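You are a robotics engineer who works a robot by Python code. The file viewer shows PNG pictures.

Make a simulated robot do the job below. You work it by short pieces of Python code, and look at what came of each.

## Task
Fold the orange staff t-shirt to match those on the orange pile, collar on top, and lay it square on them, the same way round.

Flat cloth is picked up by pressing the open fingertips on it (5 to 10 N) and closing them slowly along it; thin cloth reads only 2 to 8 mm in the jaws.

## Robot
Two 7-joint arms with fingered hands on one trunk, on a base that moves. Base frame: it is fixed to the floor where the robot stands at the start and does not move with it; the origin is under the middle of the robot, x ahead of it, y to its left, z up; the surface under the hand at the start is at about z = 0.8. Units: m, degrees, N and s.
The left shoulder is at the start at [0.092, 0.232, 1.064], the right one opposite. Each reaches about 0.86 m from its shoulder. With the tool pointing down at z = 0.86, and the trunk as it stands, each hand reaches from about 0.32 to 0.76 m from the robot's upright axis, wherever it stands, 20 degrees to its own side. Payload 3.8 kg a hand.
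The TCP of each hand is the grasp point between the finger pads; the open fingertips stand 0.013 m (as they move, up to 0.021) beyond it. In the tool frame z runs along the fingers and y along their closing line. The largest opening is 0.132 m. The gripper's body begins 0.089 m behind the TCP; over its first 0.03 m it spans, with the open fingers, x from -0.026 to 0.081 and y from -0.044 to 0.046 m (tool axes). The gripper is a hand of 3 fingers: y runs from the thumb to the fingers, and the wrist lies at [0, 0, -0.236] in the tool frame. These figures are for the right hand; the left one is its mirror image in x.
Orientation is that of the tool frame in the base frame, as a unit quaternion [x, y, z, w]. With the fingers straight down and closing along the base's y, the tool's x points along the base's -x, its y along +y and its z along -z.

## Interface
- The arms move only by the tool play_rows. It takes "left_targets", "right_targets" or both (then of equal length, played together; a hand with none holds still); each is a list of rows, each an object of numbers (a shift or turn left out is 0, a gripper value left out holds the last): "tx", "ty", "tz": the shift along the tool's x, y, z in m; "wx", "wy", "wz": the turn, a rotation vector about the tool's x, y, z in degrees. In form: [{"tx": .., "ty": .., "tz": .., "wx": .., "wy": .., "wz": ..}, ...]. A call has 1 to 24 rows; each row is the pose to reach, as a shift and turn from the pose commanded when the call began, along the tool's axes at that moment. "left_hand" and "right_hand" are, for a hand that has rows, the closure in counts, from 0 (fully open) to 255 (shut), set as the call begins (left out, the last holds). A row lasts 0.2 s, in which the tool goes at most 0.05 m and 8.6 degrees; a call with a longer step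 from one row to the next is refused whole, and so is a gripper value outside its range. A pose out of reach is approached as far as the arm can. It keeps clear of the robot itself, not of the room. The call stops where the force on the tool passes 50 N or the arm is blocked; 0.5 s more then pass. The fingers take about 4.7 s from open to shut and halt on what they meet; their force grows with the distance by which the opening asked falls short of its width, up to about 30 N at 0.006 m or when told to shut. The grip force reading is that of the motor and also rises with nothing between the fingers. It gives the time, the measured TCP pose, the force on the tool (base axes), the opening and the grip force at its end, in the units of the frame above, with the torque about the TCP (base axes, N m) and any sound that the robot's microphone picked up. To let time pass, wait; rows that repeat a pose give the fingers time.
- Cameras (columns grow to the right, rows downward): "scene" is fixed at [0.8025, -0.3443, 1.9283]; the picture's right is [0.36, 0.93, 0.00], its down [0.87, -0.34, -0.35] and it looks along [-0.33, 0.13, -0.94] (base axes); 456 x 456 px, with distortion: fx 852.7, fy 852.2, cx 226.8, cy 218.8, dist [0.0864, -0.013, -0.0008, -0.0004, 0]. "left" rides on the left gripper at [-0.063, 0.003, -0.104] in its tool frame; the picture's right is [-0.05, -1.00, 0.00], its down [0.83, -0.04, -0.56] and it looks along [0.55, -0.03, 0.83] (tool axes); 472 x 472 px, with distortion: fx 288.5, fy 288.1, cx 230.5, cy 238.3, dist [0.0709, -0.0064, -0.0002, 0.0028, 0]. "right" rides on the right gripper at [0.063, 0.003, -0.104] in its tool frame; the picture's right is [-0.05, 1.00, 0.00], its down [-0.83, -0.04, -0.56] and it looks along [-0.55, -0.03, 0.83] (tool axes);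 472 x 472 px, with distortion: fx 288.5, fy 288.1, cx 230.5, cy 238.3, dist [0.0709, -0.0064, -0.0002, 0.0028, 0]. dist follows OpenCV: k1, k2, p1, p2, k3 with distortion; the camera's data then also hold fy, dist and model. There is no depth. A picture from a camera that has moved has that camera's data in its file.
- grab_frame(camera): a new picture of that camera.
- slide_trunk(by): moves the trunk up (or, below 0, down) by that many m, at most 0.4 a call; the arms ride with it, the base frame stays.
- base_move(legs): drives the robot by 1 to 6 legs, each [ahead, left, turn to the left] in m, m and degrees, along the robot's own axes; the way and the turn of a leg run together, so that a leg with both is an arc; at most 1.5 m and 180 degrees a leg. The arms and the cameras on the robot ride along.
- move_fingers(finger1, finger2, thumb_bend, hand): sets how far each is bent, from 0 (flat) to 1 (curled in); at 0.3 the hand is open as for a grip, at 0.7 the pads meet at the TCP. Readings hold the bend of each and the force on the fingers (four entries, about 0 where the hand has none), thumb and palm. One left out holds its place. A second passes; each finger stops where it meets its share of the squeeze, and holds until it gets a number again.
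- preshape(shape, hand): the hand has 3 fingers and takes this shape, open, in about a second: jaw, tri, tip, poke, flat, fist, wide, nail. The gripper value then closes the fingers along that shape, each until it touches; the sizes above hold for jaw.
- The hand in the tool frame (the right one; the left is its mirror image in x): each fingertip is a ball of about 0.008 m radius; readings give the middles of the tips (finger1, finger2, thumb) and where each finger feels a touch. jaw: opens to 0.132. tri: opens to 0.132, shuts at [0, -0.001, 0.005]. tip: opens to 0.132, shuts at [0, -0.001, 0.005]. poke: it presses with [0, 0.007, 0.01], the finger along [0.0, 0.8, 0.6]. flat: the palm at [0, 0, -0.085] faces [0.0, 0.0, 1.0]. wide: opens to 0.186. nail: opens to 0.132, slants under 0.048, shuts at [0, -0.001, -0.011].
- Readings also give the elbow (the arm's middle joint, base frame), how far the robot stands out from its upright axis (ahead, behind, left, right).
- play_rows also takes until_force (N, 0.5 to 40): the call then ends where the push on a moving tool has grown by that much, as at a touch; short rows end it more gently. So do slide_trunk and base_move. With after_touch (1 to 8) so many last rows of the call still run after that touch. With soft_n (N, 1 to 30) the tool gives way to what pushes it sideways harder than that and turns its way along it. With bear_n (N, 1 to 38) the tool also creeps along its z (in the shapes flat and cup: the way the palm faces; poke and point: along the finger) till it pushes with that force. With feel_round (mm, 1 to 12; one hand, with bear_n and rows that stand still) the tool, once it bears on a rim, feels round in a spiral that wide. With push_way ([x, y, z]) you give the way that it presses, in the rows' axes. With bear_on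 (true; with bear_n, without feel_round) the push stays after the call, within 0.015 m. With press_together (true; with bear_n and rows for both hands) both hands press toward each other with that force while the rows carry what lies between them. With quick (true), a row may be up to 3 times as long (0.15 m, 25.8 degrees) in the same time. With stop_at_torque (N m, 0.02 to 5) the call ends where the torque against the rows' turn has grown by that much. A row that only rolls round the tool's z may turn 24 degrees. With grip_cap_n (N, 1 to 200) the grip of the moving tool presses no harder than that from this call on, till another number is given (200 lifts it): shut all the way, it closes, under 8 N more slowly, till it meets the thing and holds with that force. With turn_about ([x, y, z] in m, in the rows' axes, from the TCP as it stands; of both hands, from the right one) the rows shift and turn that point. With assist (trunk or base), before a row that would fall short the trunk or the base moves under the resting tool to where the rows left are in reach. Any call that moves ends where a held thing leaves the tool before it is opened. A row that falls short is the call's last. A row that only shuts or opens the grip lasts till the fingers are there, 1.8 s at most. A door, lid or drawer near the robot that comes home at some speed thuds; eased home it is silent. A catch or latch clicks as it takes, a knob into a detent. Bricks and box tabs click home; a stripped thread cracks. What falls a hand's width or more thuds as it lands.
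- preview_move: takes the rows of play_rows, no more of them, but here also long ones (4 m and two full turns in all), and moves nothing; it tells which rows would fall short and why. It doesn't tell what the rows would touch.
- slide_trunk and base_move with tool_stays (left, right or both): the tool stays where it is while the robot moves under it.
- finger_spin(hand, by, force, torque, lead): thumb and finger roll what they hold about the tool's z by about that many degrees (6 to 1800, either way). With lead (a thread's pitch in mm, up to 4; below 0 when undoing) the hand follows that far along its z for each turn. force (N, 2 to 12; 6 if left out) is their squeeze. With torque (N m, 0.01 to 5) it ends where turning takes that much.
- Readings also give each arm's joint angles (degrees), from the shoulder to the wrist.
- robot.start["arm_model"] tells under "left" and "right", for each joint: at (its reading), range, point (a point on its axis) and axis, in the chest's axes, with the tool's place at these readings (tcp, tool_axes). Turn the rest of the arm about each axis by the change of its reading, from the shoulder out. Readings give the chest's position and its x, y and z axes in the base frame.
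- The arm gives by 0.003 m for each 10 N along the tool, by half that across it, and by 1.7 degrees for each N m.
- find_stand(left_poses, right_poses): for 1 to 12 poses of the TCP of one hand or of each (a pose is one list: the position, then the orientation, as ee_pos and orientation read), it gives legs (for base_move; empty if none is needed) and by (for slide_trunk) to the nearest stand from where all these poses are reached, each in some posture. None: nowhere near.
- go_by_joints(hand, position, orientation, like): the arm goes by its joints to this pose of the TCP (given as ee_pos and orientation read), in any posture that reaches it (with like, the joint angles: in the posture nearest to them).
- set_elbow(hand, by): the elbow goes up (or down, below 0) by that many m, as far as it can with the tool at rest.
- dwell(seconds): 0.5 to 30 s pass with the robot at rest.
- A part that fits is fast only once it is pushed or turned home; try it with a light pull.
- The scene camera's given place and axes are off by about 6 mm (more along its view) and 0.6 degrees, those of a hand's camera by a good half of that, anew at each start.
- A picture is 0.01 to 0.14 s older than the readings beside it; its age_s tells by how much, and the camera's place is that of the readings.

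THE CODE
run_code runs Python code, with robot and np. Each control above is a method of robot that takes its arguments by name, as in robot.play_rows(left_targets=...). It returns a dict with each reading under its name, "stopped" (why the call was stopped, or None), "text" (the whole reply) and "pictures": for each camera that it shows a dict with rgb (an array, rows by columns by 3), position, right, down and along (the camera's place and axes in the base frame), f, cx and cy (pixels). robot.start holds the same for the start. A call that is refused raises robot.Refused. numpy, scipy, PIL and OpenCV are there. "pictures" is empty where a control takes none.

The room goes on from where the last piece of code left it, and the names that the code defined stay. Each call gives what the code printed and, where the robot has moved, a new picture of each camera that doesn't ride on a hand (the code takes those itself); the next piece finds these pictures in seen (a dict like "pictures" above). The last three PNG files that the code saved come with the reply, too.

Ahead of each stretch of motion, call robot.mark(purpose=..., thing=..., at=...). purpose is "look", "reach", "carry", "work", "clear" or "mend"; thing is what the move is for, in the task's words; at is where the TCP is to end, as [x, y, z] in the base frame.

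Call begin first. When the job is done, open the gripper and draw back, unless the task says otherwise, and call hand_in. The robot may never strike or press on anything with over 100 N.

Request:
begin()

```text
The code runs in /workdir/runs/start0.
t: 0.0
left_ee_pos: [0.3679, 0.0031, 1.0021]
left_orientation: [-0.002, 1.0, -0.003, 0.001]
left_contact_force: [0.0, 0.0, 0.0]
left_wrist_torque: [0.0, 0.0, 0.0]
left_finger_gap: 0.132
left_gripper_force: 0.1
left_shape: jaw
left_bend: [0.3, 0.3, 0.3]
left_finger forces: [0.0, 0.0, 0.1, 0.1, 0.0, 0.0]
left_fingertips: [[-0.0124, 0.0746, 0.0049], [0.0117, 0.0746, 0.0047], [-0.0001, -0.0756, 0.0037]]
left_joint angles: [146.5, 49.9, -79.3, 111.6, -58.3, 88.4, 3.7]
left_elbow: [0.3599, 0.3032, 1.229]
right_ee_pos: [0.376, -0.34, 1.0236]
right_orientation: [-0.001, 1.0, 0.001, 0.001]
right_contact_force: [0.0, 0.0, 0.0]
right_wrist_torque: [0.0, 0.0, 0.0]
right_finger_gap: 0.132
right_gripper_force: 0.0
right_shape: jaw
right_bend: [0.3, 0.3, 0.3]
right_finger forces: [0.0, 0.0, 0.0, 0.1, 0.0, 0.0]
right_fingertips: [[0.0123, 0.0739, 0.0053], [-0.0118, 0.0733, 0.0044], [0.0002, -0.0753, 0.0052]]
right_joint angles: [145.3, 106.4, -85.1, 120.0, -60.9, 106.2, 137.5]
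right_elbow: [0.1669, -0.5312, 1.162]
trunk travel left (down, up): [-0.349, 0.133]
robot x, y, heading: [0.0, 0.0, 0.1]
stands out: [0.46, 0.28, 0.35, 0.6]
chest position: [0.0469, 0.0, 1.0478]
chest axes: [[0.8731, 0.0, -0.4875], [0.0, 1.0, 0.0], [0.4875, 0.0, 0.8731]]
at 0 s; pictures: scene
```

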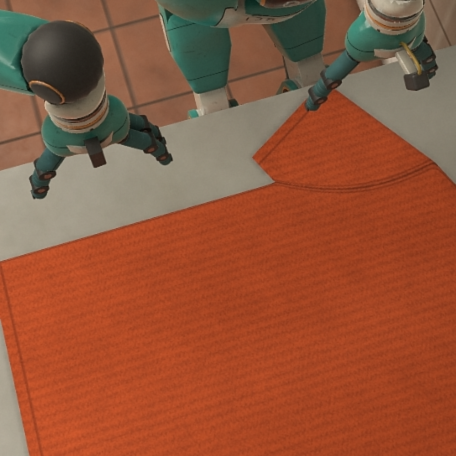

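```python
from PIL import Image
import cv2, json
def save(p,name,scale=2):
    im=Image.fromarray(p['rgb']); im=im.resize((im.width*scale,im.height*scale),Image.LANCZOS); im.save(name)
print(robot.start.keys())
L=robot.grab_frame(camera='left'); R=robot.grab_frame(camera='right'); S=robot.grab_frame(camera='scene')
print(L['text']); 
for r,n in((L,'left'),(R,'right'),(S,'scene')):
    p=r['pictures'][n]; save(p,n+'.png'); print({k:v for k,v in p.items() if k!='rgb'})
print(robot.start['arm_model'])
```

```text
dict_keys(['stopped', 'text', 't', 'left_ee_pos', 'left_orientation', 'left_contact_force', 'left_wrist_torque', 'left_finger_gap', 'left_gripper_force', 'left_shape', 'left_bend', 'left_finger forces', 'left_fingertips', 'left_joint angles', 'left_elbow', 'right_ee_pos', 'right_orientation', 'right_contact_force', 'right_wrist_torque', 'right_finger_gap', 'right_gripper_force', 'right_shape', 'right_bend', 'right_finger forces', 'right_fingertips', 'right_joint angles', 'right_elbow', 'trunk travel left (down, up)', 'robot x, y, heading', 'stands out', 'chest position', 'chest axes', 'pictures', 'arm_model'])
taken
{'position': array([0.4304, 0.0075, 1.1054]), 'right': array([ 0.0546, -0.9985,  0.0056]), 'down': array([-0.8317, -0.0423,  0.5536]), 'along': array([-0.5525, -0.0349, -0.8328]), 'f': 288.5, 'cx': 230.5, 'cy': 238.3, 'fy': 288.1, 'dist': array([ 0.0709, -0.0064, -0.0002,  0.0028,  0.    ]), 'model': 'radial', 'age_s': 0.107}
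{'position': array([ 0.313 , -0.3372,  1.1272]), 'right': array([0.0502, 0.9988, 0.0017]), 'down': array([ 0.8292, -0.0425,  0.5572]), 'along': array([ 0.5566, -0.0266, -0.8303]), 'f': 288.5, 'cx': 230.5, 'cy': 238.3, 'fy': 288.1, 'dist': array([ 0.0709, -0.0064, -0.0002,  0.0028,  0.    ]), 'model': 'radial', 'age_s': 0.123}
{'position': array([ 0.8025, -0.3443,  1.9283]), 'right': array([0.3631, 0.9318, 0.    ]), 'down': array([ 0.8724, -0.34  , -0.3512]), 'along': array([-0.3272,  0.1275, -0.9363]), 'f': 852.7, 'cx': 226.8, 'cy': 218.8, 'fy': 852.2, 'dist': array([ 0.0864, -0.013 , -0.0008, -0.0004,  0.    ]), 'model': 'radial', 'age_s': 0.117}
{'left': {'at': [146.48, 49.89, -79.35, 111.64, -58.33, 88.38, 3.65], 'range': [[-66.0, 170.0], [-23.0, 147.0], [-147.0, 147.0], [2.0, 144.0], [-164.0, 164.0], [-115.0, 115.0], [-172.0, 172.0]], 'point': [[0.02, 0.1739, 0.0], [0.0313, 0.2319, 0.0357], [0.0762, 0.2617, 0.116], [0.1852, 0.3033, 0.3115], [0.1955, 0.2064, 0.3326], [0.187, 0.0044, 0.3226], [0.2139, 0.0041, 0.2746]], 'axis': [[0.0, -0.9553, -0.2955], [-0.8337, -0.1632, 0.5276], [-0.4647, -0.3088, -0.8299], [0.8745, -0.0129, -0.4849], [0.0421, 0.9979, 0.0495], [0.8704, -0.0609, 0.4885], [-0.4891, 0.0057, 0.8722]], 'slides': [False, False, False, False, False, False, False], 'tcp': [0.3026, 0.0031, 0.1164], 'tool_axes': [[-0.8722, -0.0027, -0.4891], [0.0004, 1.0, -0.0063], [0.4891, -0.0057, -0.8722]]}, 'right': {'at': [145.25, 106.43, -85.11, 120.03, -60.92, 106.21, 137.53], 'range': [[-66.0, 170.0], [-23.0, 147.0], [-147.0, 147.0], [2.0, 144.0], [-164.0, 164.0], [-115.0, 115.0], [-172.0, 172.0]], 'point': [[0.02, -0.1739, 0.0], [0.0316, -0.2319, 0.0355], [0.0324, -0.324, 0.0651], [0.0488, -0.5309, 0.1585], [0.097, -0.4838, 0.232], [0.1835, -0.3402, 0.3454], [0.2104, -0.3402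, 0.2975]], 'axis': [[0.0, -0.9553, 0.2955], [0.8217, -0.1684, -0.5445], [0.0076, -0.952, 0.3059], [-0.8672, 0.1461, 0.476], [0.4272, 0.7092, 0.5608], [-0.645, 0.6737, -0.3607], [0.4892, 0.0014, -0.8722]], 'slides': [False, False, False, False, False, False, False], 'tcp': [0.2991, -0.3399, 0.1393], 'tool_axes': [[-0.8722, -0.002, -0.4892], [-0.0024, 1.0, 0.0002], [0.4892, 0.0014, -0.8722]]}}
at 0 s; pictures: left.png, right.png, scene.png
```

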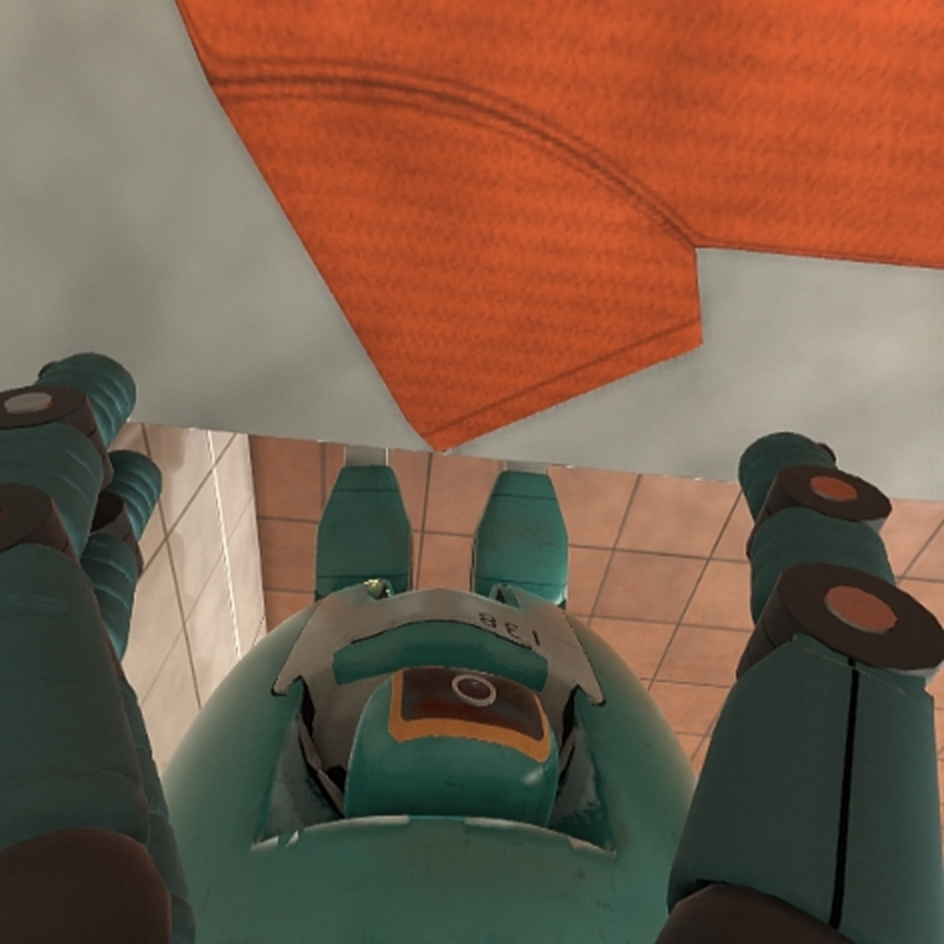

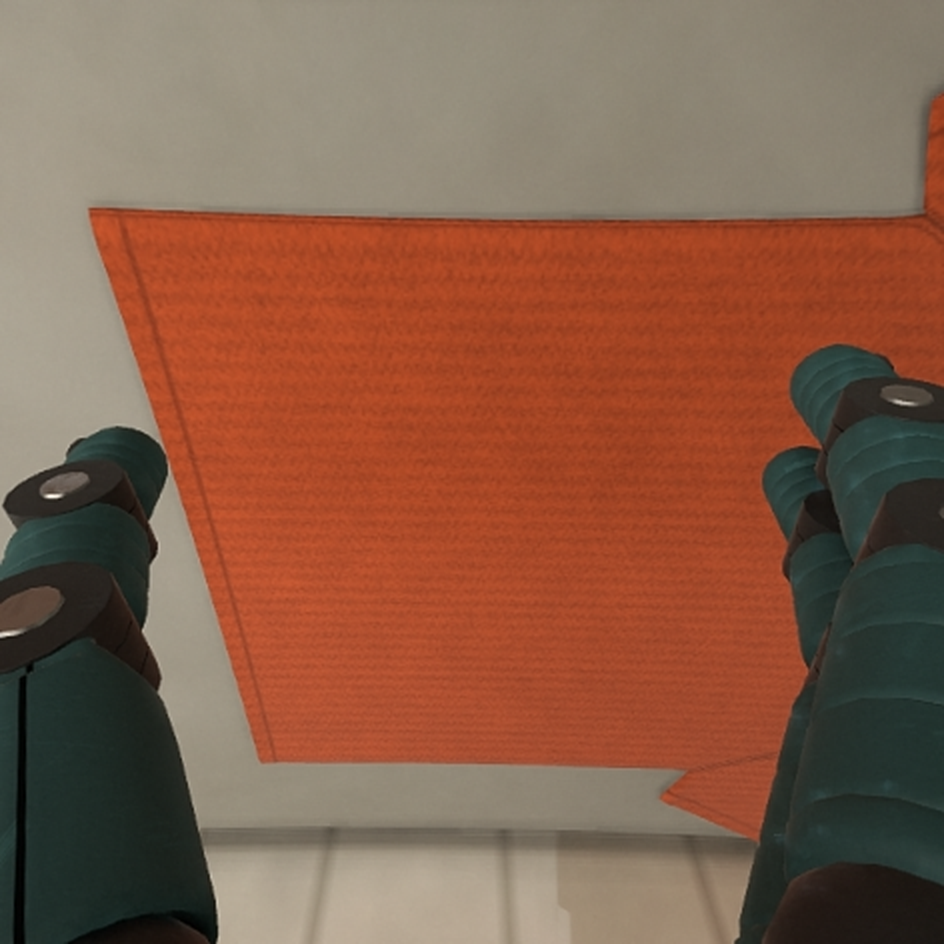

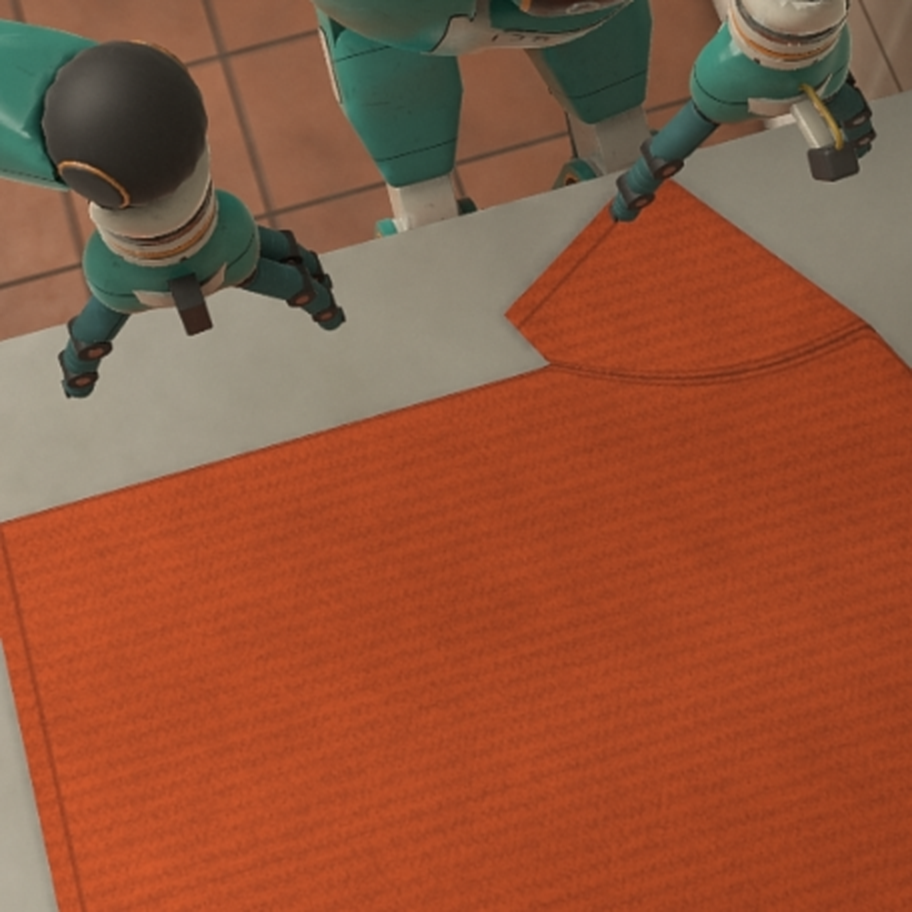

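```python
from scipy.spatial.transform import Rotation as Rot
def proj(p,P):
    P=np.asarray(P,float); d=P-p['position']
    x=d@p['right']; y=d@p['down']; z=d@p['along']
    zz=np.where(z>1e-3,z,np.nan)
    a=x/zz; b=y/zz; k1,k2,p1,p2,k3=p['dist']; r2=a*a+b*b
    s=1+k1*r2+k2*r2**2+k3*r2**3
    a2=a*s+2*p1*a*b+p2*(r2+2*a*a); b2=b*s+p1*(r2+2*b*b)+2*p2*a*b
    u=p['f']*a2+p['cx']; v=p['fy']*b2+p['cy']
    u=np.where(r2<2.5,u,np.nan)
    return np.stack([u,v],-1)
def ray(p,u,v):
    K=np.array([[p['f'],0,p['cx']],[0,p['fy'],p['cy']],[0,0,1]])
    a,b=cv2.undistortPoints(np.array([[[u,v]]],float),K,np.array(p['dist'],float))[0,0]
    d=a*p['right']+b*p['down']+p['along']; return d/np.linalg.norm(d)
def hit(p,u,v,z=0.8):
    d=ray(p,u,v); return p['position']+d*(z-p['position'][2])/d[2]
def hit2(p,u,v,z=0.8,s=2):
    return hit(p,(u+.5)/s-.5,(v+.5)/s-.5,z)
def ortho(ps,name,xr=(0.1,1.2),yr=(-0.8,0.8),z=0.8,res=0.0015,grid=0.1):
    # picture: up = +x, left = +y
    xs=np.arange(xr[1],xr[0],-res); ys=np.arange(yr[1],yr[0],-res)
    X,Y=np.meshgrid(xs,ys,indexing='ij'); P=np.stack([X,Y,np.full_like(X,z)],-1)
    out=np.zeros(X.shape+(3,),np.uint8)
    for p in ps:
        uv=proj(p,P); h,w=p['rgb'].shape[:2]
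        ok=np.isfinite(uv).all(-1)&(uv[...,0]>=0)&(uv[...,0]<w-1)&(uv[...,1]>=0)&(uv[...,1]<h-1)
        uv=np.nan_to_num(uv,nan=-1).astype(np.float32)
        im=cv2.remap(np.ascontiguousarray(p['rgb']),uv[...,0],uv[...,1],cv2.INTER_CUBIC)
        out[ok]=im[ok]
    if grid:
        ov=out.copy()
        for x in np.arange(np.ceil(xr[0]/grid)*grid,xr[1],grid):
            r=int(round((xr[1]-x)/res)); cv2.line(ov,(0,r),(out.shape[1],r),(255,255,255),1); cv2.putText(out,'%.2f'%x,(2,r-2),0,0.4,(0,255,255),1);cv2.putText(ov,'%.2f'%x,(2,r-2),0,0.4,(0,255,255),1)
        for y in np.arange(np.ceil(yr[0]/grid)*grid,yr[1],grid):
            c=int(round((yr[1]-y)/res)); cv2.line(ov,(c,0),(c,out.shape[0]),(255,255,255),1); cv2.putText(out,'%.2f'%y,(c+2,12),0,0.4,(0,255,255),1);cv2.putText(ov,'%.2f'%y,(c+2,12),0,0.4,(0,255,255),1)
        out=cv2.addWeighted(ov,0.3,out,0.7,0)
    Image.fromarray(out).save(name); return out
pL0=L['pictures']['left'];pR0=R['pictures']['right'];pS0=S['pictures']['scene']
ortho([pR0,pL0,pS0],'o.png');
print('armpit',hit2(pL0,696,247),hit2(pR0,926,213),hit2(pS0,551,364))
print('sleeve corner',hit2(pL0,703,345),hit2(pS0,505,316), hit2(pL0,441,453))
print('shoulder',hit2(pL0,212,83),hit2(pS0,872,326))
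print('hem',hit2(pR0,89,208),hit2(pR0,260,762), 'far armpit',hit2(pR0,686,770),hit2(pR0,661,797))
print('table', hit2(pL0,135,423),hit2(pL0,940,500),hit2(pR0,205,828),hit2(pR0,750,838), hit2(pS0,0,342),hit2(pS0,911,92))
def tri(obs):
    A=np.zeros((3,3));b=np.zeros(3)
    for p,u,v in obs:
        d=ray(p,(u+.5)/2-.5,(v+.5)/2-.5); M=np.eye(3)-np.outer(d,d); A+=M; b+=M@p['position']
    return np.linalg.solve(A,b)
print(tri([(pL0,696,247),(pR0,926,213),(pS0,551,364)]))
```

```text
armpit [ 0.37014642 -0.11330885  0.8       ] [ 0.38470511 -0.10748438  0.8       ] [ 0.38049648 -0.10518038  0.8       ]
sleeve corner [ 0.32081707 -0.13172199  0.8       ] [ 0.33339752 -0.12185334  0.8       ] [0.24503266 0.0083389  0.8       ]
shoulder [0.42333667 0.11194702 0.8       ] [0.43718423 0.12126131 0.8       ]
hem [ 0.35886356 -0.52800342  0.8       ] [ 0.86134066 -0.56421097  0.8       ] far armpit [ 0.89483606 -0.14282077  0.8       ] [ 0.94423831 -0.16101111  0.8       ]
table [0.25606525 0.18808959 0.8       ] [ 0.22573206 -0.30505984  0.8       ] [ 0.97943096 -0.65148578  0.8       ] [ 1.02701239 -0.05565094  0.8       ] [ 0.2214393  -0.46732243  0.8       ] [0.27304318 0.23332927 0.8       ]
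[ 0.37938288 -0.10943574  0.80725109]
at 0 s; pictures: o.png
```

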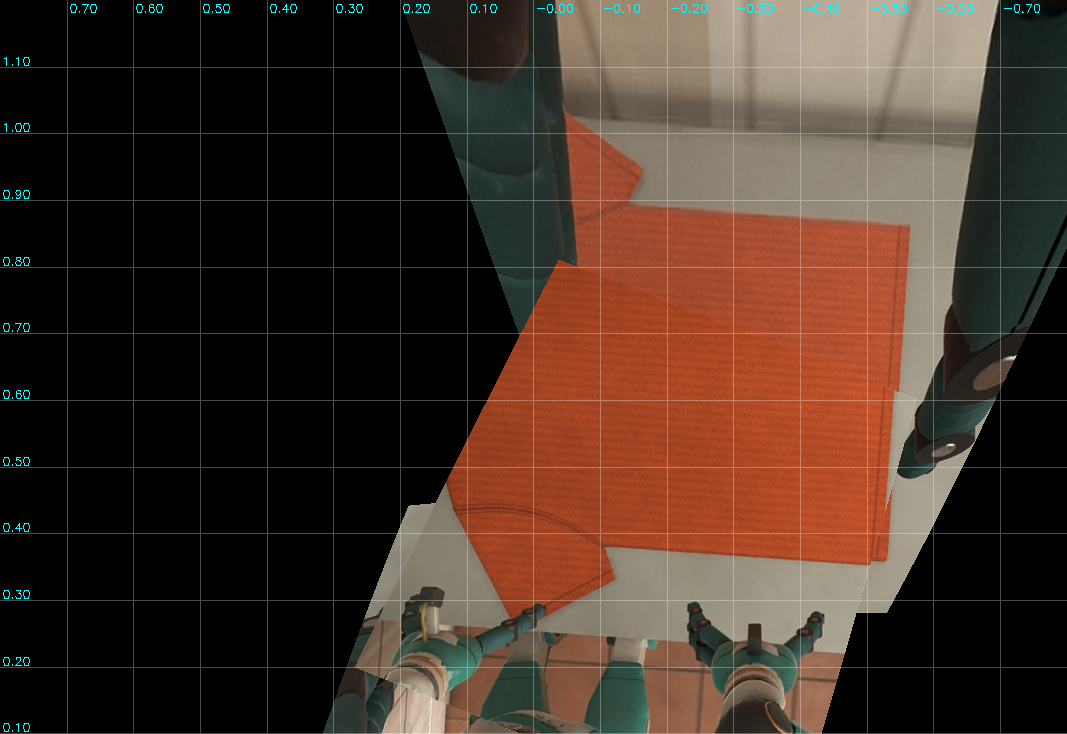

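```python
from scipy.spatial.transform import Slerp
st={'last':robot.start}
def cur(h):
    r=st['last']; return np.array(r[h+'_ee_pos'],float), Rot.from_quat(r[h+'_orientation'])
def Rdown(yaw=0,tilt=0,tdir=0):
    # yaw about base z from the start orientation; tilt: fingers lean toward base direction tdir (deg)
    R0=Rot.from_euler('z',yaw,degrees=True)*Rot.from_quat([0,1,0,0])
    a=np.radians(tdir); ax=np.array([np.sin(a),-np.cos(a),0])
    return Rot.from_rotvec(ax*np.radians(tilt))*R0
def torows(h,poses,base=None):
    p0,R0=base if base is not None else cur(h); rows=[]
    for p,R in poses:
        t=R0.inv().apply(np.array(p)-p0); w=(R0.inv()*R).as_rotvec(degrees=True)
        rows.append(dict(tx=float(t[0]),ty=float(t[1]),tz=float(t[2]),wx=float(w[0]),wy=float(w[1]),wz=float(w[2])))
    return rows
def ease(n):
    t=np.arange(1,n+1)/n
    a=0.25; v=1/(1-a)
    return np.where(t<a,v*t*t/(2*a),np.where(t>1-a,1-v*(1-t)**2/(2*a),v*(t-a/2)))
def line(p0,R0,p1,R1,n):
    s=np.clip(ease(n),0,1); sl=Slerp([0,1],Rot.concatenate([R0,R1]))
    return [(p0+(np.array(p1)-p0)*k,sl(k)) for k in s]
def nrows(p0,R0,p1,R1,v=0.045,w=8.0):
    return int(max(2,np.ceil(max(np.linalg.norm(np.array(p1)-p0)/v,np.degrees((R0.inv()*R1).magnitude())/w)/0.75)))
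def show(r,keys=('ee_pos','orientation','contact_force','finger_gap','gripper_force','joint angles','elbow')):
    print('t',r.get('t'),'stopped',r['stopped'])
    for h in('left','right'):
        print(' ',h,*[f"{k}={r.get(h+'_'+k)}" for k in keys])
    print('  base',r.get('robot x, y, heading'),'chest',r.get('chest position'),'trunk',r.get('trunk travel left (down, up)'))
def play(**k):
    r=robot.play_rows(**k); st['last']=r; show(r); return r
def grab(c,name=None):
    p=robot.grab_frame(camera=c)['pictures'][c]
    if name: save(p,name)
    return p
p0,R0=cur('left'); p1=np.array([0.46,0.17,1.17]); R1=Rdown(-95)
n=nrows(p0,R0,p1,R1); rows=torows('left',line(p0,R0,p1,R1,n))
print(n,robot.preview_move(left_targets=rows)['text'])
```

```text
16 every row is in reach
left fingertips at the last pose, as now bent (base frame): [[0.533, 0.151, 1.165], [0.535, 0.175, 1.165], [0.385, 0.176, 1.166]]
at 0 s; pictures: scene
```

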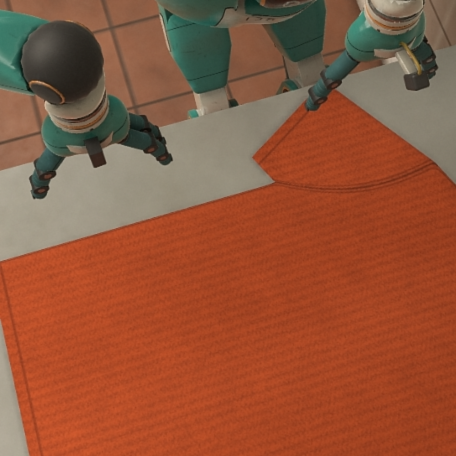

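```python
p1=np.array([0.50,0.14,1.17]); R1=Rdown(-105)
n=nrows(p0,R0,p1,R1); rows=torows('left',line(p0,R0,p1,R1,n))
pv=robot.preview_move(left_targets=rows)['text']; print(pv)
if pv.startswith('every'):
    robot.mark(purpose='look',thing='orange pile',at=p1.tolist())
    r=play(left_targets=rows)
    pL1=grab('left','left.png')
    ortho([pR0,pS0,pL1],'o.png',yr=(-0.7,1.3),res=0.002);
```

```text
every row is in reach
left fingertips at the last pose, as now bent (base frame): [[0.568, 0.109, 1.165], [0.575, 0.132, 1.165], [0.428, 0.159, 1.166]]
t 4.0 stopped None
  left ee_pos=[0.5, 0.1393, 1.1701] orientation=[0.794, 0.608, -0.001, 0.0] contact_force=[0.1, 0.1, -0.1] finger_gap=0.132 gripper_force=0.1 joint angles=[155.7, 57.0, -84.2, 70.5, -57.8, 115.2, -141.8] elbow=[0.3229, 0.335, 1.266]
  right ee_pos=[0.376, -0.3399, 1.0237] orientation=[-0.001, 1.0, 0.001, 0.001] contact_force=[0.0, 0.3, 0.1] finger_gap=0.132 gripper_force=0.1 joint angles=[145.2, 106.4, -85.1, 120.0, -60.9, 106.2, 137.5] elbow=[0.1671, -0.5311, 1.1628]
  base [0.0, 0.0, 0.1] chest [0.0468, 0.0, 1.048] trunk [-0.349, 0.133]
at 4 s; pictures: scene, left.png, o.png
```

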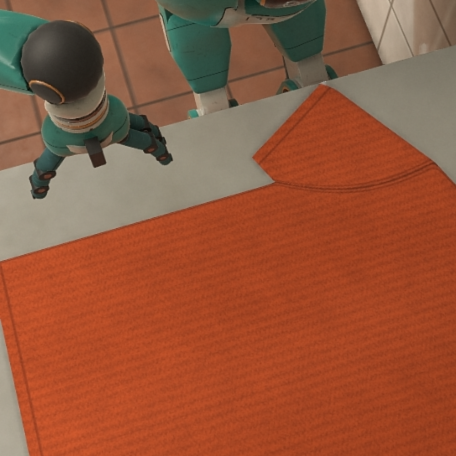

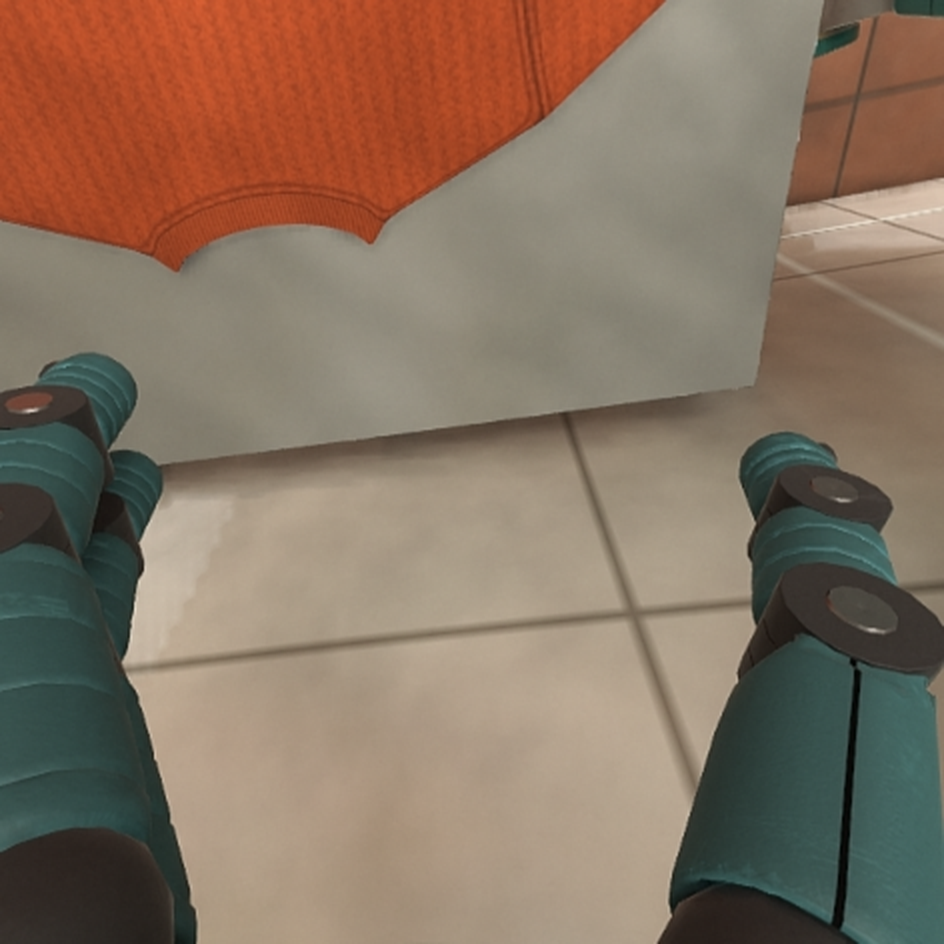

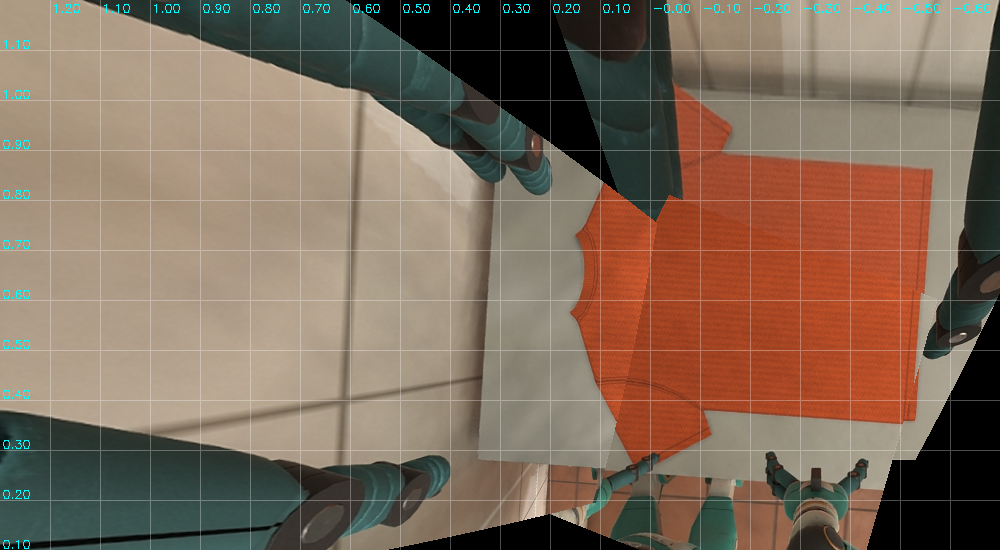

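```python
print('wall-floor',hit2(pL1,790,205,0),hit2(pL1,940,180,0),hit(seen['scene'],352,8,0),hit(seen['scene'],378,57,0))
print('table end',hit2(pL1,753,385),hit2(pL1,165,464),hit2(pL1,822,10))
print('collar',hit2(pL1,372,244),hit2(pL1,178,271),hit2(pL1,275,224),hit2(pL1,543,119))
p0,R0=cur('right')
for yaw in (-90,-60,90,120,180):
  for tilt in (0,30):
    p1=np.array([0.48,-0.55,1.15]); R1=Rdown(yaw,tilt,-90)
    n=min(24,nrows(p0,R0,p1,R1)); rows=torows('right',line(p0,R0,p1,R1,n))
    print(yaw,tilt,n,robot.preview_move(right_targets=rows)['text'])
```

```text
wall-floor [-0.09931017  0.41522484  0.        ] [-0.35971372  0.4370903   0.        ] [-0.3054914   0.44246362  0.        ] [-0.14567062  0.44460558  0.        ]
table end [0.28342493 0.34546141 0.8       ] [0.82741468 0.31213976 0.8       ] [0.26416722 0.09508069 0.8       ]
collar [0.5749414 0.1610798 0.8      ] [0.72929287 0.15015695 0.8       ] [0.64210601 0.13306413 0.8       ] [0.43667599 0.10999871 0.8       ]
-90 0 16 right hand would fall short: row 9, 10, 11, 12, 13, 14, 15, 16 (row 9: joint 1, 6 at its end (1 is at the shoulder); short by 0.023 m and 8.0 degrees; another posture of the arm reaches the last pose; with assist the robot looks for a place from which the rows are in reach)
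right fingertips at the last pose, as now bent (base frame): [[0.554, -0.538, 1.145], [0.554, -0.562, 1.145], [0.405, -0.55, 1.146]]
-90 30 16 right hand would fall short: row 8, 9, 10, 11, 12, 13, 14, 15, 16 (row 8: joint 1, 6 at its end (1 is at the shoulder); short by 0.009 m and 3.0 degrees; another posture of the arm reaches the last pose; with assist the robot looks for a place from which the rows are in reach)
right fingertips at the last pose, as now bent (base frame): [[0.554, -0.542, 1.14], [0.554, -0.563, 1.152], [0.405, -0.552, 1.147]]
-60 0 11 right hand would fall short: row 6, 7, 8, 9, 10, 11 (row 6: joint 1, 6 at its end (1 is at the shoulder); short by 0.018 m and 4.0 degrees; another posture of the arm reaches the last pose; with assist the robot looks for a place from which the rows are in reach)
right fingertips at the last pose, as now bent (base frame): [[0.538, -0.503, 1.145], [0.55, -0.523, 1.145], [0.415, -0.587, 1.146]]
-60 30 12 right hand would fall short: row 6, 7, 8, 9, 10, 11, 12 (row 6: joint 1, 6 at its end (1 is at the shoulder); short by 0.02 m and 5.0 degrees; another posture of the arm reaches the last pose; with assist the robot looks for a place from which the rows are in reach)
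right fingertips at the last pose, as now bent (base frame): [[0.538, -0.511, 1.122], [0.55, -0.529, 1.132], [0.415, -0.584, 1.165]]
90 0 15 right hand would fall short: row 8, 9, 10, 11, 12, 13, 14, 15 (row 8: joint 1, 6 at its end (1 is at the shoulder); short by 0.012 m and 4.0 degrees; another posture of the arm reaches the last pose; with assist the robot looks for a place from which the rows are in reach)
right fingertips at the last pose, as now bent (base frame): [[0.406, -0.562, 1.145], [0.406, -0.538, 1.145], [0.555, -0.55, 1.146]]
90 30 16 right hand would fall short: row 6, 7, 8, 9, 10, 11, 12, 13, 14, 15, 16 (row 6: joint 1, 6 at its end (1 is at the shoulder); short by 0.012 m and 4.0 degrees; another posture of the arm reaches the last pose; with assist the robot looks for a place from which the rows are in reach)
right fingertips at the last pose, as now bent (base frame): [[0.406, -0.563, 1.152], [0.406, -0.542, 1.14], [0.555, -0.552, 1.147]]
120 0 20 right hand would fall short: row 11, 12, 13, 14, 15, 16, 17, 18, 19, 20 (row 11: joint 1, 6 at its end (1 is at the shoulder); short by 0.018 m and 8.0 degrees; another posture of the arm reaches the last pose; with assist the robot looks for a place from which the rows are in reach)
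right fingertips at the last pose, as now bent (base frame): [[0.422, -0.597, 1.145], [0.41, -0.577, 1.145], [0.545, -0.512, 1.146]]
120 30 21 right hand would fall short: row 8, 9, 10, 11, 12, 13, 14, 15, 16, 17, 18, 19, 20, 21 (row 8: joint 1, 6 at its end (1 is at the shoulder); short by 0.018 m and 8.0 degrees; another posture of the arm reaches the last pose; with assist the robot looks for a place from which the rows are in reach)
right fingertips at the last pose, as now bent (base frame): [[0.422, -0.594, 1.169], [0.41, -0.576, 1.159], [0.545, -0.52, 1.128]]
180 0 24 right hand would fall short: row 13, 14, 15, 16, 17, 18, 19, 20, 21, 22, 23, 24 (row 13: joint 1, 6 at its end (1 is at the shoulder); short by 0.015 m and 10.0 degrees; another posture of the arm reaches the last pose; with assist the robot looks for a place from which the rows are in reach)
right fingertips at the last pose, as now bent (base frame): [[0.492, -0.624, 1.145], [0.468, -0.624, 1.145], [0.48, -0.475, 1.146]]
180 30 24 right hand would fall short: row 8, 9, 10, 11, 12, 13, 14, 15, 16, 17, 18, 19, 20, 21, 22, 23, 24 (row 8: joint 1, 6 at its end (1 is at the shoulder); short by 0.007 m and 4.0 degrees; another posture of the arm reaches the last pose; with assist the robot looks for a place from which the rows are in reach)
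right fingertips at the last pose, as now bent (base frame): [[0.492, -0.617, 1.183], [0.468, -0.617, 1.183], [0.48, -0.487, 1.109]]
at 4 s; pictures: scene
```

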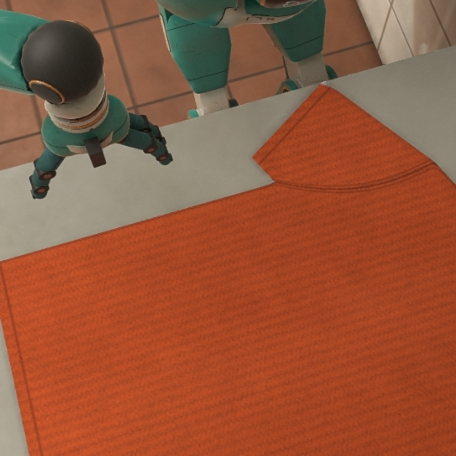

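```python
p0,R0=cur('right')
for p1 in ([0.48,-0.5,1.05],[0.52,-0.48,1.10],[0.55,-0.5,1.13]):
 for yaw,tilt in ((-90,0),(-70,10),(-50,20),(-20,35),(0,45),(90,60)):
    p1=np.array(p1); R1=Rdown(yaw,tilt,-90)
    n=min(24,nrows(p0,R0,p1,R1)); rows=torows('right',line(p0,R0,p1,R1,n))
    print(p1,yaw,tilt,n,robot.preview_move(right_targets=rows)['text'].split('\n')[0][:150])
print(robot.preview_move(right_targets=rows).keys())
```

```text
[ 0.48 -0.5   1.05] -90 0 16 right hand would fall short: row 11, 12, 13, 14, 15, 16 (row 11: joint 7 at its end (1 is at the shoulder); short by 0.014 m and 7.0 degrees; another 
[ 0.48 -0.5   1.05] -70 10 12 every row is in reach
[ 0.48 -0.5   1.05] -50 20 9 every row is in reach
[ 0.48 -0.5   1.05] -20 35 7 every row is in reach
[ 0.48 -0.5   1.05] 0 45 8 every row is in reach
[ 0.48 -0.5   1.05] 90 60 18 every row is in reach
[ 0.52 -0.48  1.1 ] -90 0 16 right hand would fall short: row 12, 13, 14, 15, 16 (row 12: joint 1, 7 at its end (1 is at the shoulder); short by 0.017 m and 8.0 degrees; another p
[ 0.52 -0.48  1.1 ] -70 10 12 every row is in reach
[ 0.52 -0.48  1.1 ] -50 20 9 every row is in reach
[ 0.52 -0.48  1.1 ] -20 35 7 every row is in reach
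[ 0.52 -0.48  1.1 ] 0 45 8 every row is in reach
[ 0.52 -0.48  1.1 ] 90 60 18 right hand would fall short: row 9, 10, 11 (row 9: joint 1, 6 at its end (1 is at the shoulder); short by 0.016 m and 8.0 degrees; another posture of 
[ 0.55 -0.5   1.13] -90 0 16 every row is in reach
[ 0.55 -0.5   1.13] -70 10 12 every row is in reach
[ 0.55 -0.5   1.13] -50 20 9 every row is in reach
[ 0.55 -0.5   1.13] -20 35 8 every row is in reach
[ 0.55 -0.5   1.13] 0 45 8 every row is in reach
[ 0.55 -0.5   1.13] 90 60 18 right hand would fall short: row 8, 9, 10, 11 (row 8: joint 1, 6 at its end (1 is at the shoulder); short by 0.018 m and 7.0 degrees; another posture 
dict_keys(['stopped', 'text', 'right hand would fall short', 'right fingertips at the last pose, as now bent (base frame)', 'pictures'])
at 4 s; pictures: scene
```

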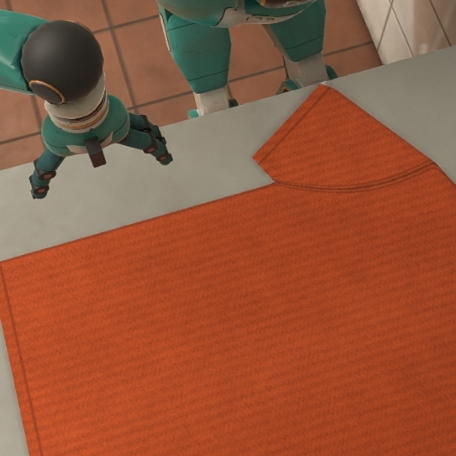

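```python
p0,R0=cur('right'); p1=np.array([0.55,-0.52,1.13]); R1=Rdown(-80,10,-90)
n=nrows(p0,R0,p1,R1); rows=torows('right',line(p0,R0,p1,R1,n))
pv=robot.preview_move(right_targets=rows)['text']; print(pv)
if pv.startswith('every'):
    robot.mark(purpose='look',thing='orange pile',at=p1.tolist())
    r=play(right_targets=rows)
    pR1=grab('right','right.png')
    ortho([pR1,pL1,seen['scene']],'o.png',yr=(-1.7,0.4),res=0.002);
```

```text
every row is in reach
right fingertips at the last pose, as now bent (base frame): [[0.621, -0.497, 1.121], [0.625, -0.52, 1.125], [0.476, -0.533, 1.128]]
t 7.3 stopped None
  left ee_pos=[0.4999, 0.1391, 1.17] orientation=[0.793, 0.609, 0.0, 0.0] contact_force=[-0.1, 0.1, 0.0] finger_gap=0.132 gripper_force=0.0 joint angles=[155.6, 57.1, -84.2, 70.6, -57.9, 115.1, -141.6] elbow=[0.3229, 0.335, 1.266]
  right ee_pos=[0.5498, -0.5203, 1.1301] orientation=[0.64, 0.763, -0.065, 0.058] contact_force=[-0.3, 0.6, -0.3] finger_gap=0.132 gripper_force=0.1 joint angles=[151.5, 76.5, -101.1, 42.4, -86.7, 115.1, 161.5] elbow=[0.2881, -0.4339, 1.224]
  base [0.0, 0.0, 0.1] chest [0.0467, -0.0002, 1.0488] trunk [-0.349, 0.133]
at 7 s; pictures: scene, right.png, o.png
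```

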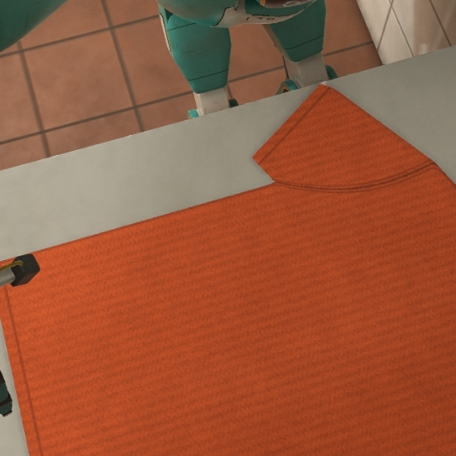

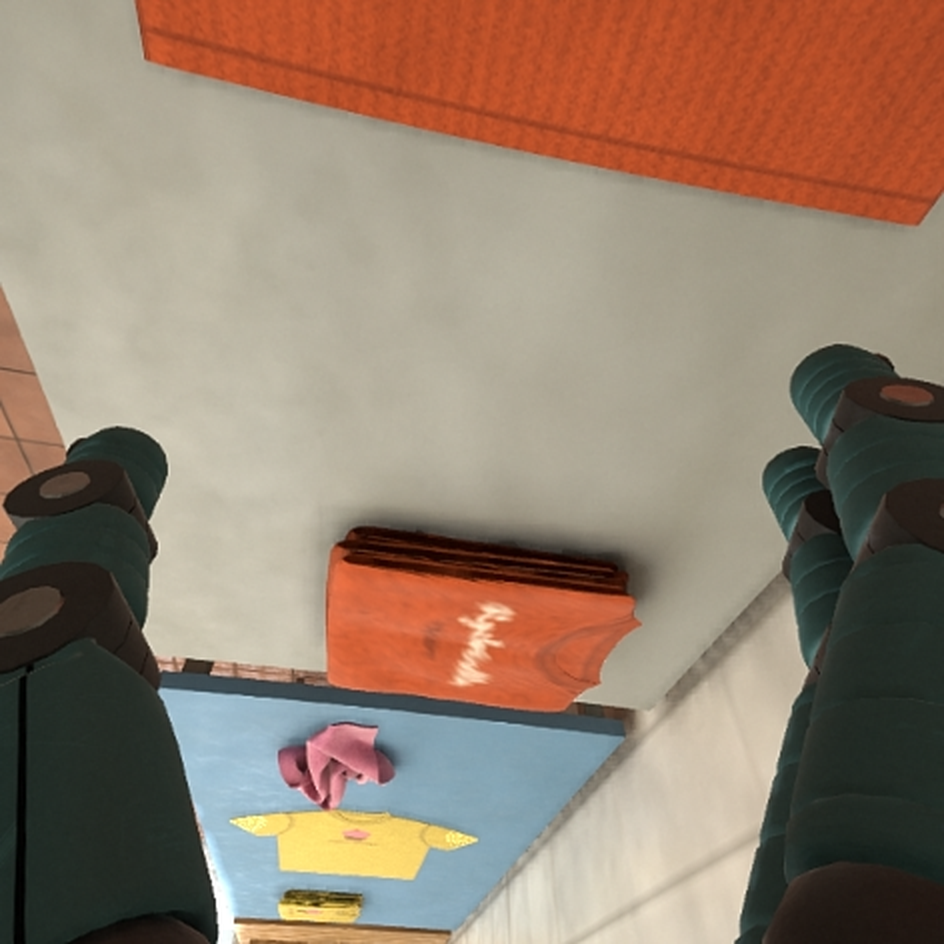

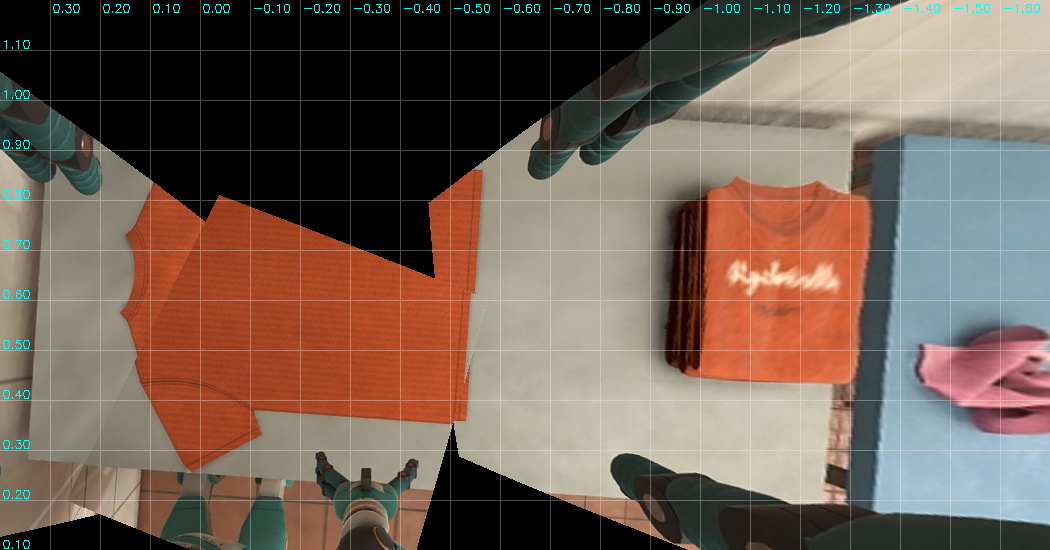

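```python
im=Image.fromarray(pR1['rgb']).crop((150,245,335,370)).rotate(180).resize((185*6,125*6),Image.BICUBIC); im.save('z.png')
ortho([pR1],'o.png',xr=(0.35,0.9),yr=(-1.35,-0.8),z=0.855,res=0.0006,grid=0.05);
print('hem',hit2(pR1,145,60),hit2(pR1,918,225),hit2(pR1,145,60,.805),hit2(pR1,918,225,.805))
for z in (0.8,0.805,0.81):
    print(z,hit2(pR1,145,60,z),hit2(pR0,89,208,z),hit2(pR1,918,225,z),hit2(pR0,260,762,z))
print(tri([(pR1,145,60),(pR0,89,208)]),tri([(pR1,918,225),(pR0,260,762)]))
print(tri([(pL1,543,119),(pL0,212,83),(pS0,872,326)]))
```

```text
hem [ 0.358421 -0.531214  0.8     ] [ 0.86078074 -0.56392813  0.8       ] [ 0.36059786 -0.53014071  0.805     ] [ 0.85699417 -0.5624665   0.805     ]
0.8 [ 0.358421 -0.531214  0.8     ] [ 0.35886356 -0.52800342  0.8       ] [ 0.86078074 -0.56392813  0.8       ] [ 0.86134066 -0.56421097  0.8       ]
0.805 [ 0.36059786 -0.53014071  0.805     ] [ 0.35816271 -0.52508772  0.805     ] [ 0.85699417 -0.5624665   0.805     ] [ 0.85296137 -0.56074198  0.805     ]
0.81 [ 0.36277473 -0.52906742  0.81      ] [ 0.35746186 -0.52217202  0.81      ] [ 0.8532076  -0.56100486  0.81      ] [ 0.84458208 -0.55727298  0.81      ]
[ 0.35851936 -0.53044242  0.79815076] [ 0.86029889 -0.56376081  0.80062642]
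[0.432182   0.11488765 0.79786815]
at 7 s; pictures: z.png, o.png
```

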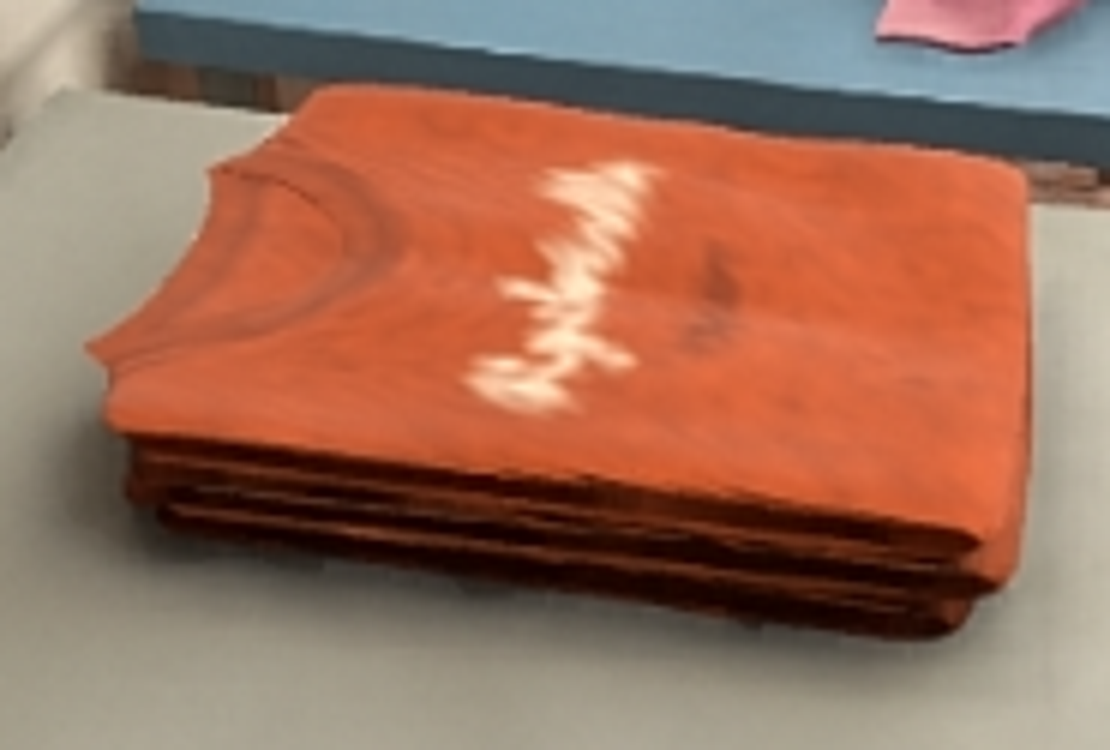

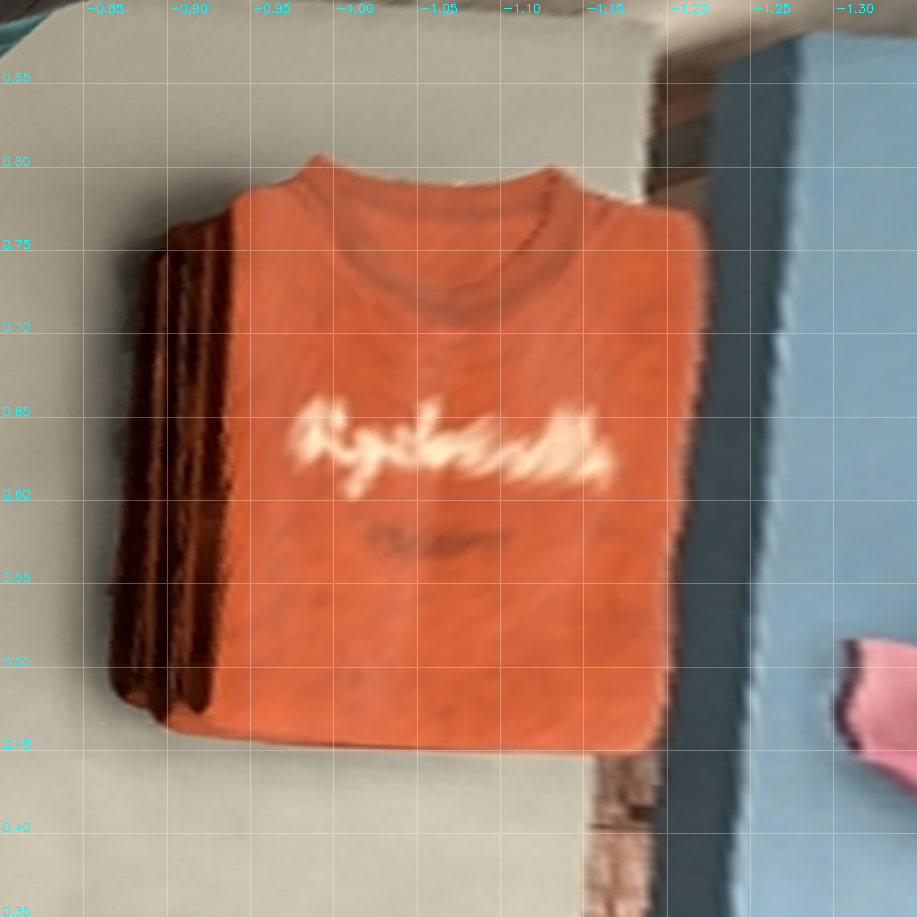

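```python
ang=np.radians(-3.8); U=np.array([np.cos(ang),np.sin(ang),0]); V=np.array([-np.sin(ang),np.cos(ang),0]); O=np.array([0.6094,-0.5471,0])
def W(u,v,z): return O+u*U+v*V+np.array([0,0,z])
def uv(P): d=np.asarray(P)-O; return np.round([d@U,d@V,P[2]],4)
def pose(p,R): return [float(x) for x in list(p)+list(R.as_quat())]
print('knees',tri([(pL0,375,467),(pS0,605,115)]),tri([(pL0,523,475),(pS0,415,182)]))
print('138',tri([(pL0,510,628),(pS0,525,36)]))
for tilt in (0,15,30,45):
  for yl,yr in ((0,0),(0,180),(-90,90),(90,-90)):
    Lp=[pose(W(0.36,0.5,0.812),Rdown(yl-3.8,tilt,-3.8))]; Rp=[pose(W(0.23,0.03,0.812),Rdown(yr-3.8,tilt,-3.8))]
    r=robot.find_stand(left_poses=Lp,right_poses=Rp); print(tilt,yl,yr,r['text'])
```

```text
knees [0.09091703 0.07937626 0.58162401] [ 0.05491207 -0.09224554  0.52107888]
138 [ 0.15732698 -0.0378278   0.8608    ]
0 0 0 legs: None
by: None
0 0 180 legs: None
by: None
0 -90 90 legs: None
by: None
0 90 -90 legs: None
by: None
15 0 0 legs: None
by: None
15 0 180 legs: None
by: None
15 -90 90 legs: None
by: None
15 90 -90 legs: None
by: None
30 0 0 legs: None
by: None
30 0 180 legs: None
by: None
30 -90 90 legs: None
by: None
30 90 -90 legs: None
by: None
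45 0 0 legs: None
by: None
45 0 180 legs: None
by: None
45 -90 90 legs: None
by: None
45 90 -90 legs: None
by: None
at 7 s; pictures: scene
```

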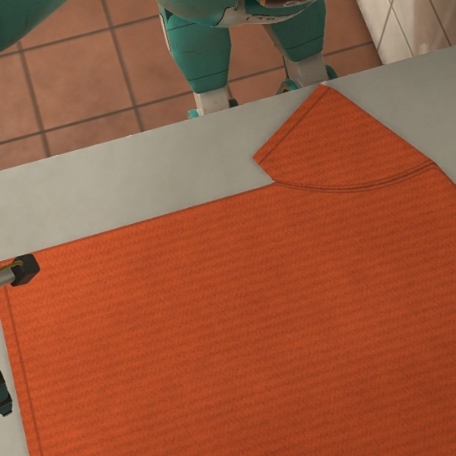

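```python
import time
t0=time.time()
for u in (0.1,0.15,0.2,0.25,0.3,0.35):
  for tilt in (0,20,40):
    Lp=[pose(W(u,0.5,0.812),Rdown(-3.8,tilt,-3.8))]
    r=robot.find_stand(left_poses=Lp); print(u,tilt,W(u,0.5,0.812).round(3),r['text'].replace('\n',' '))
print(time.time()-t0)
```

```text
0.1 0 [ 0.742 -0.055  0.812] legs: [[0.075, -0.075, 0.0], [0.0, 0.0, -30.0]] by: 0.0
0.1 20 [ 0.742 -0.055  0.812] legs: [[0.075, -0.075, 0.0], [0.0, 0.0, -15.0]] by: 0.0
0.1 40 [ 0.742 -0.055  0.812] legs: [[0.075, -0.075, 0.0]] by: 0.0
0.15 0 [ 0.792 -0.058  0.812] legs: [[0.075, 0.0, 0.0], [0.0, 0.0, -60.0]] by: 0.0
0.15 20 [ 0.792 -0.058  0.812] legs: [[0.075, 0.0, 0.0], [0.0, 0.0, -30.0]] by: 0.0
0.15 40 [ 0.792 -0.058  0.812] legs: [[0.075, -0.15, 0.0]] by: 0.0
0.2 0 [ 0.842 -0.061  0.812] legs: [[0.075, -0.075, 0.0], [0.0, 0.0, -60.0]] by: 0.0
0.2 20 [ 0.842 -0.061  0.812] legs: [[0.075, -0.15, 0.0], [0.0, 0.0, -30.0]] by: 0.0
0.2 40 [ 0.842 -0.061  0.812] legs: [[0.075, -0.15, 0.0], [0.0, 0.0, -15.0]] by: 0.0
0.25 0 [ 0.892 -0.065  0.812] legs: [[0.075, -0.075, 0.0], [0.0, 0.0, -60.0]] by: 0.0
0.25 20 [ 0.892 -0.065  0.812] legs: [[0.075, -0.075, 0.0], [0.0, 0.0, -60.0]] by: 0.0
0.25 40 [ 0.892 -0.065  0.812] legs: [[0.075, -0.075, 0.0], [0.0, 0.0, -30.0]] by: 0.0
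0.3 0 [ 0.942 -0.068  0.812] legs: None by: None
0.3 20 [ 0.942 -0.068  0.812] legs: [[0.075, -0.075, 0.0], [0.0, 0.0, -60.0]] by: 0.0
0.3 40 [ 0.942 -0.068  0.812] legs: [[0.075, 0.0, 0.0], [0.0, 0.0, -60.0]] by: 0.0
0.35 0 [ 0.992 -0.071  0.812] legs: None by: None
0.35 20 [ 0.992 -0.071  0.812] legs: None by: None
0.35 40 [ 0.992 -0.071  0.812] legs: [[0.075, -0.075, 0.0], [0.0, 0.0, -60.0]] by: 0.0
3.4950287342071533
at 7 s; pictures: scene
```

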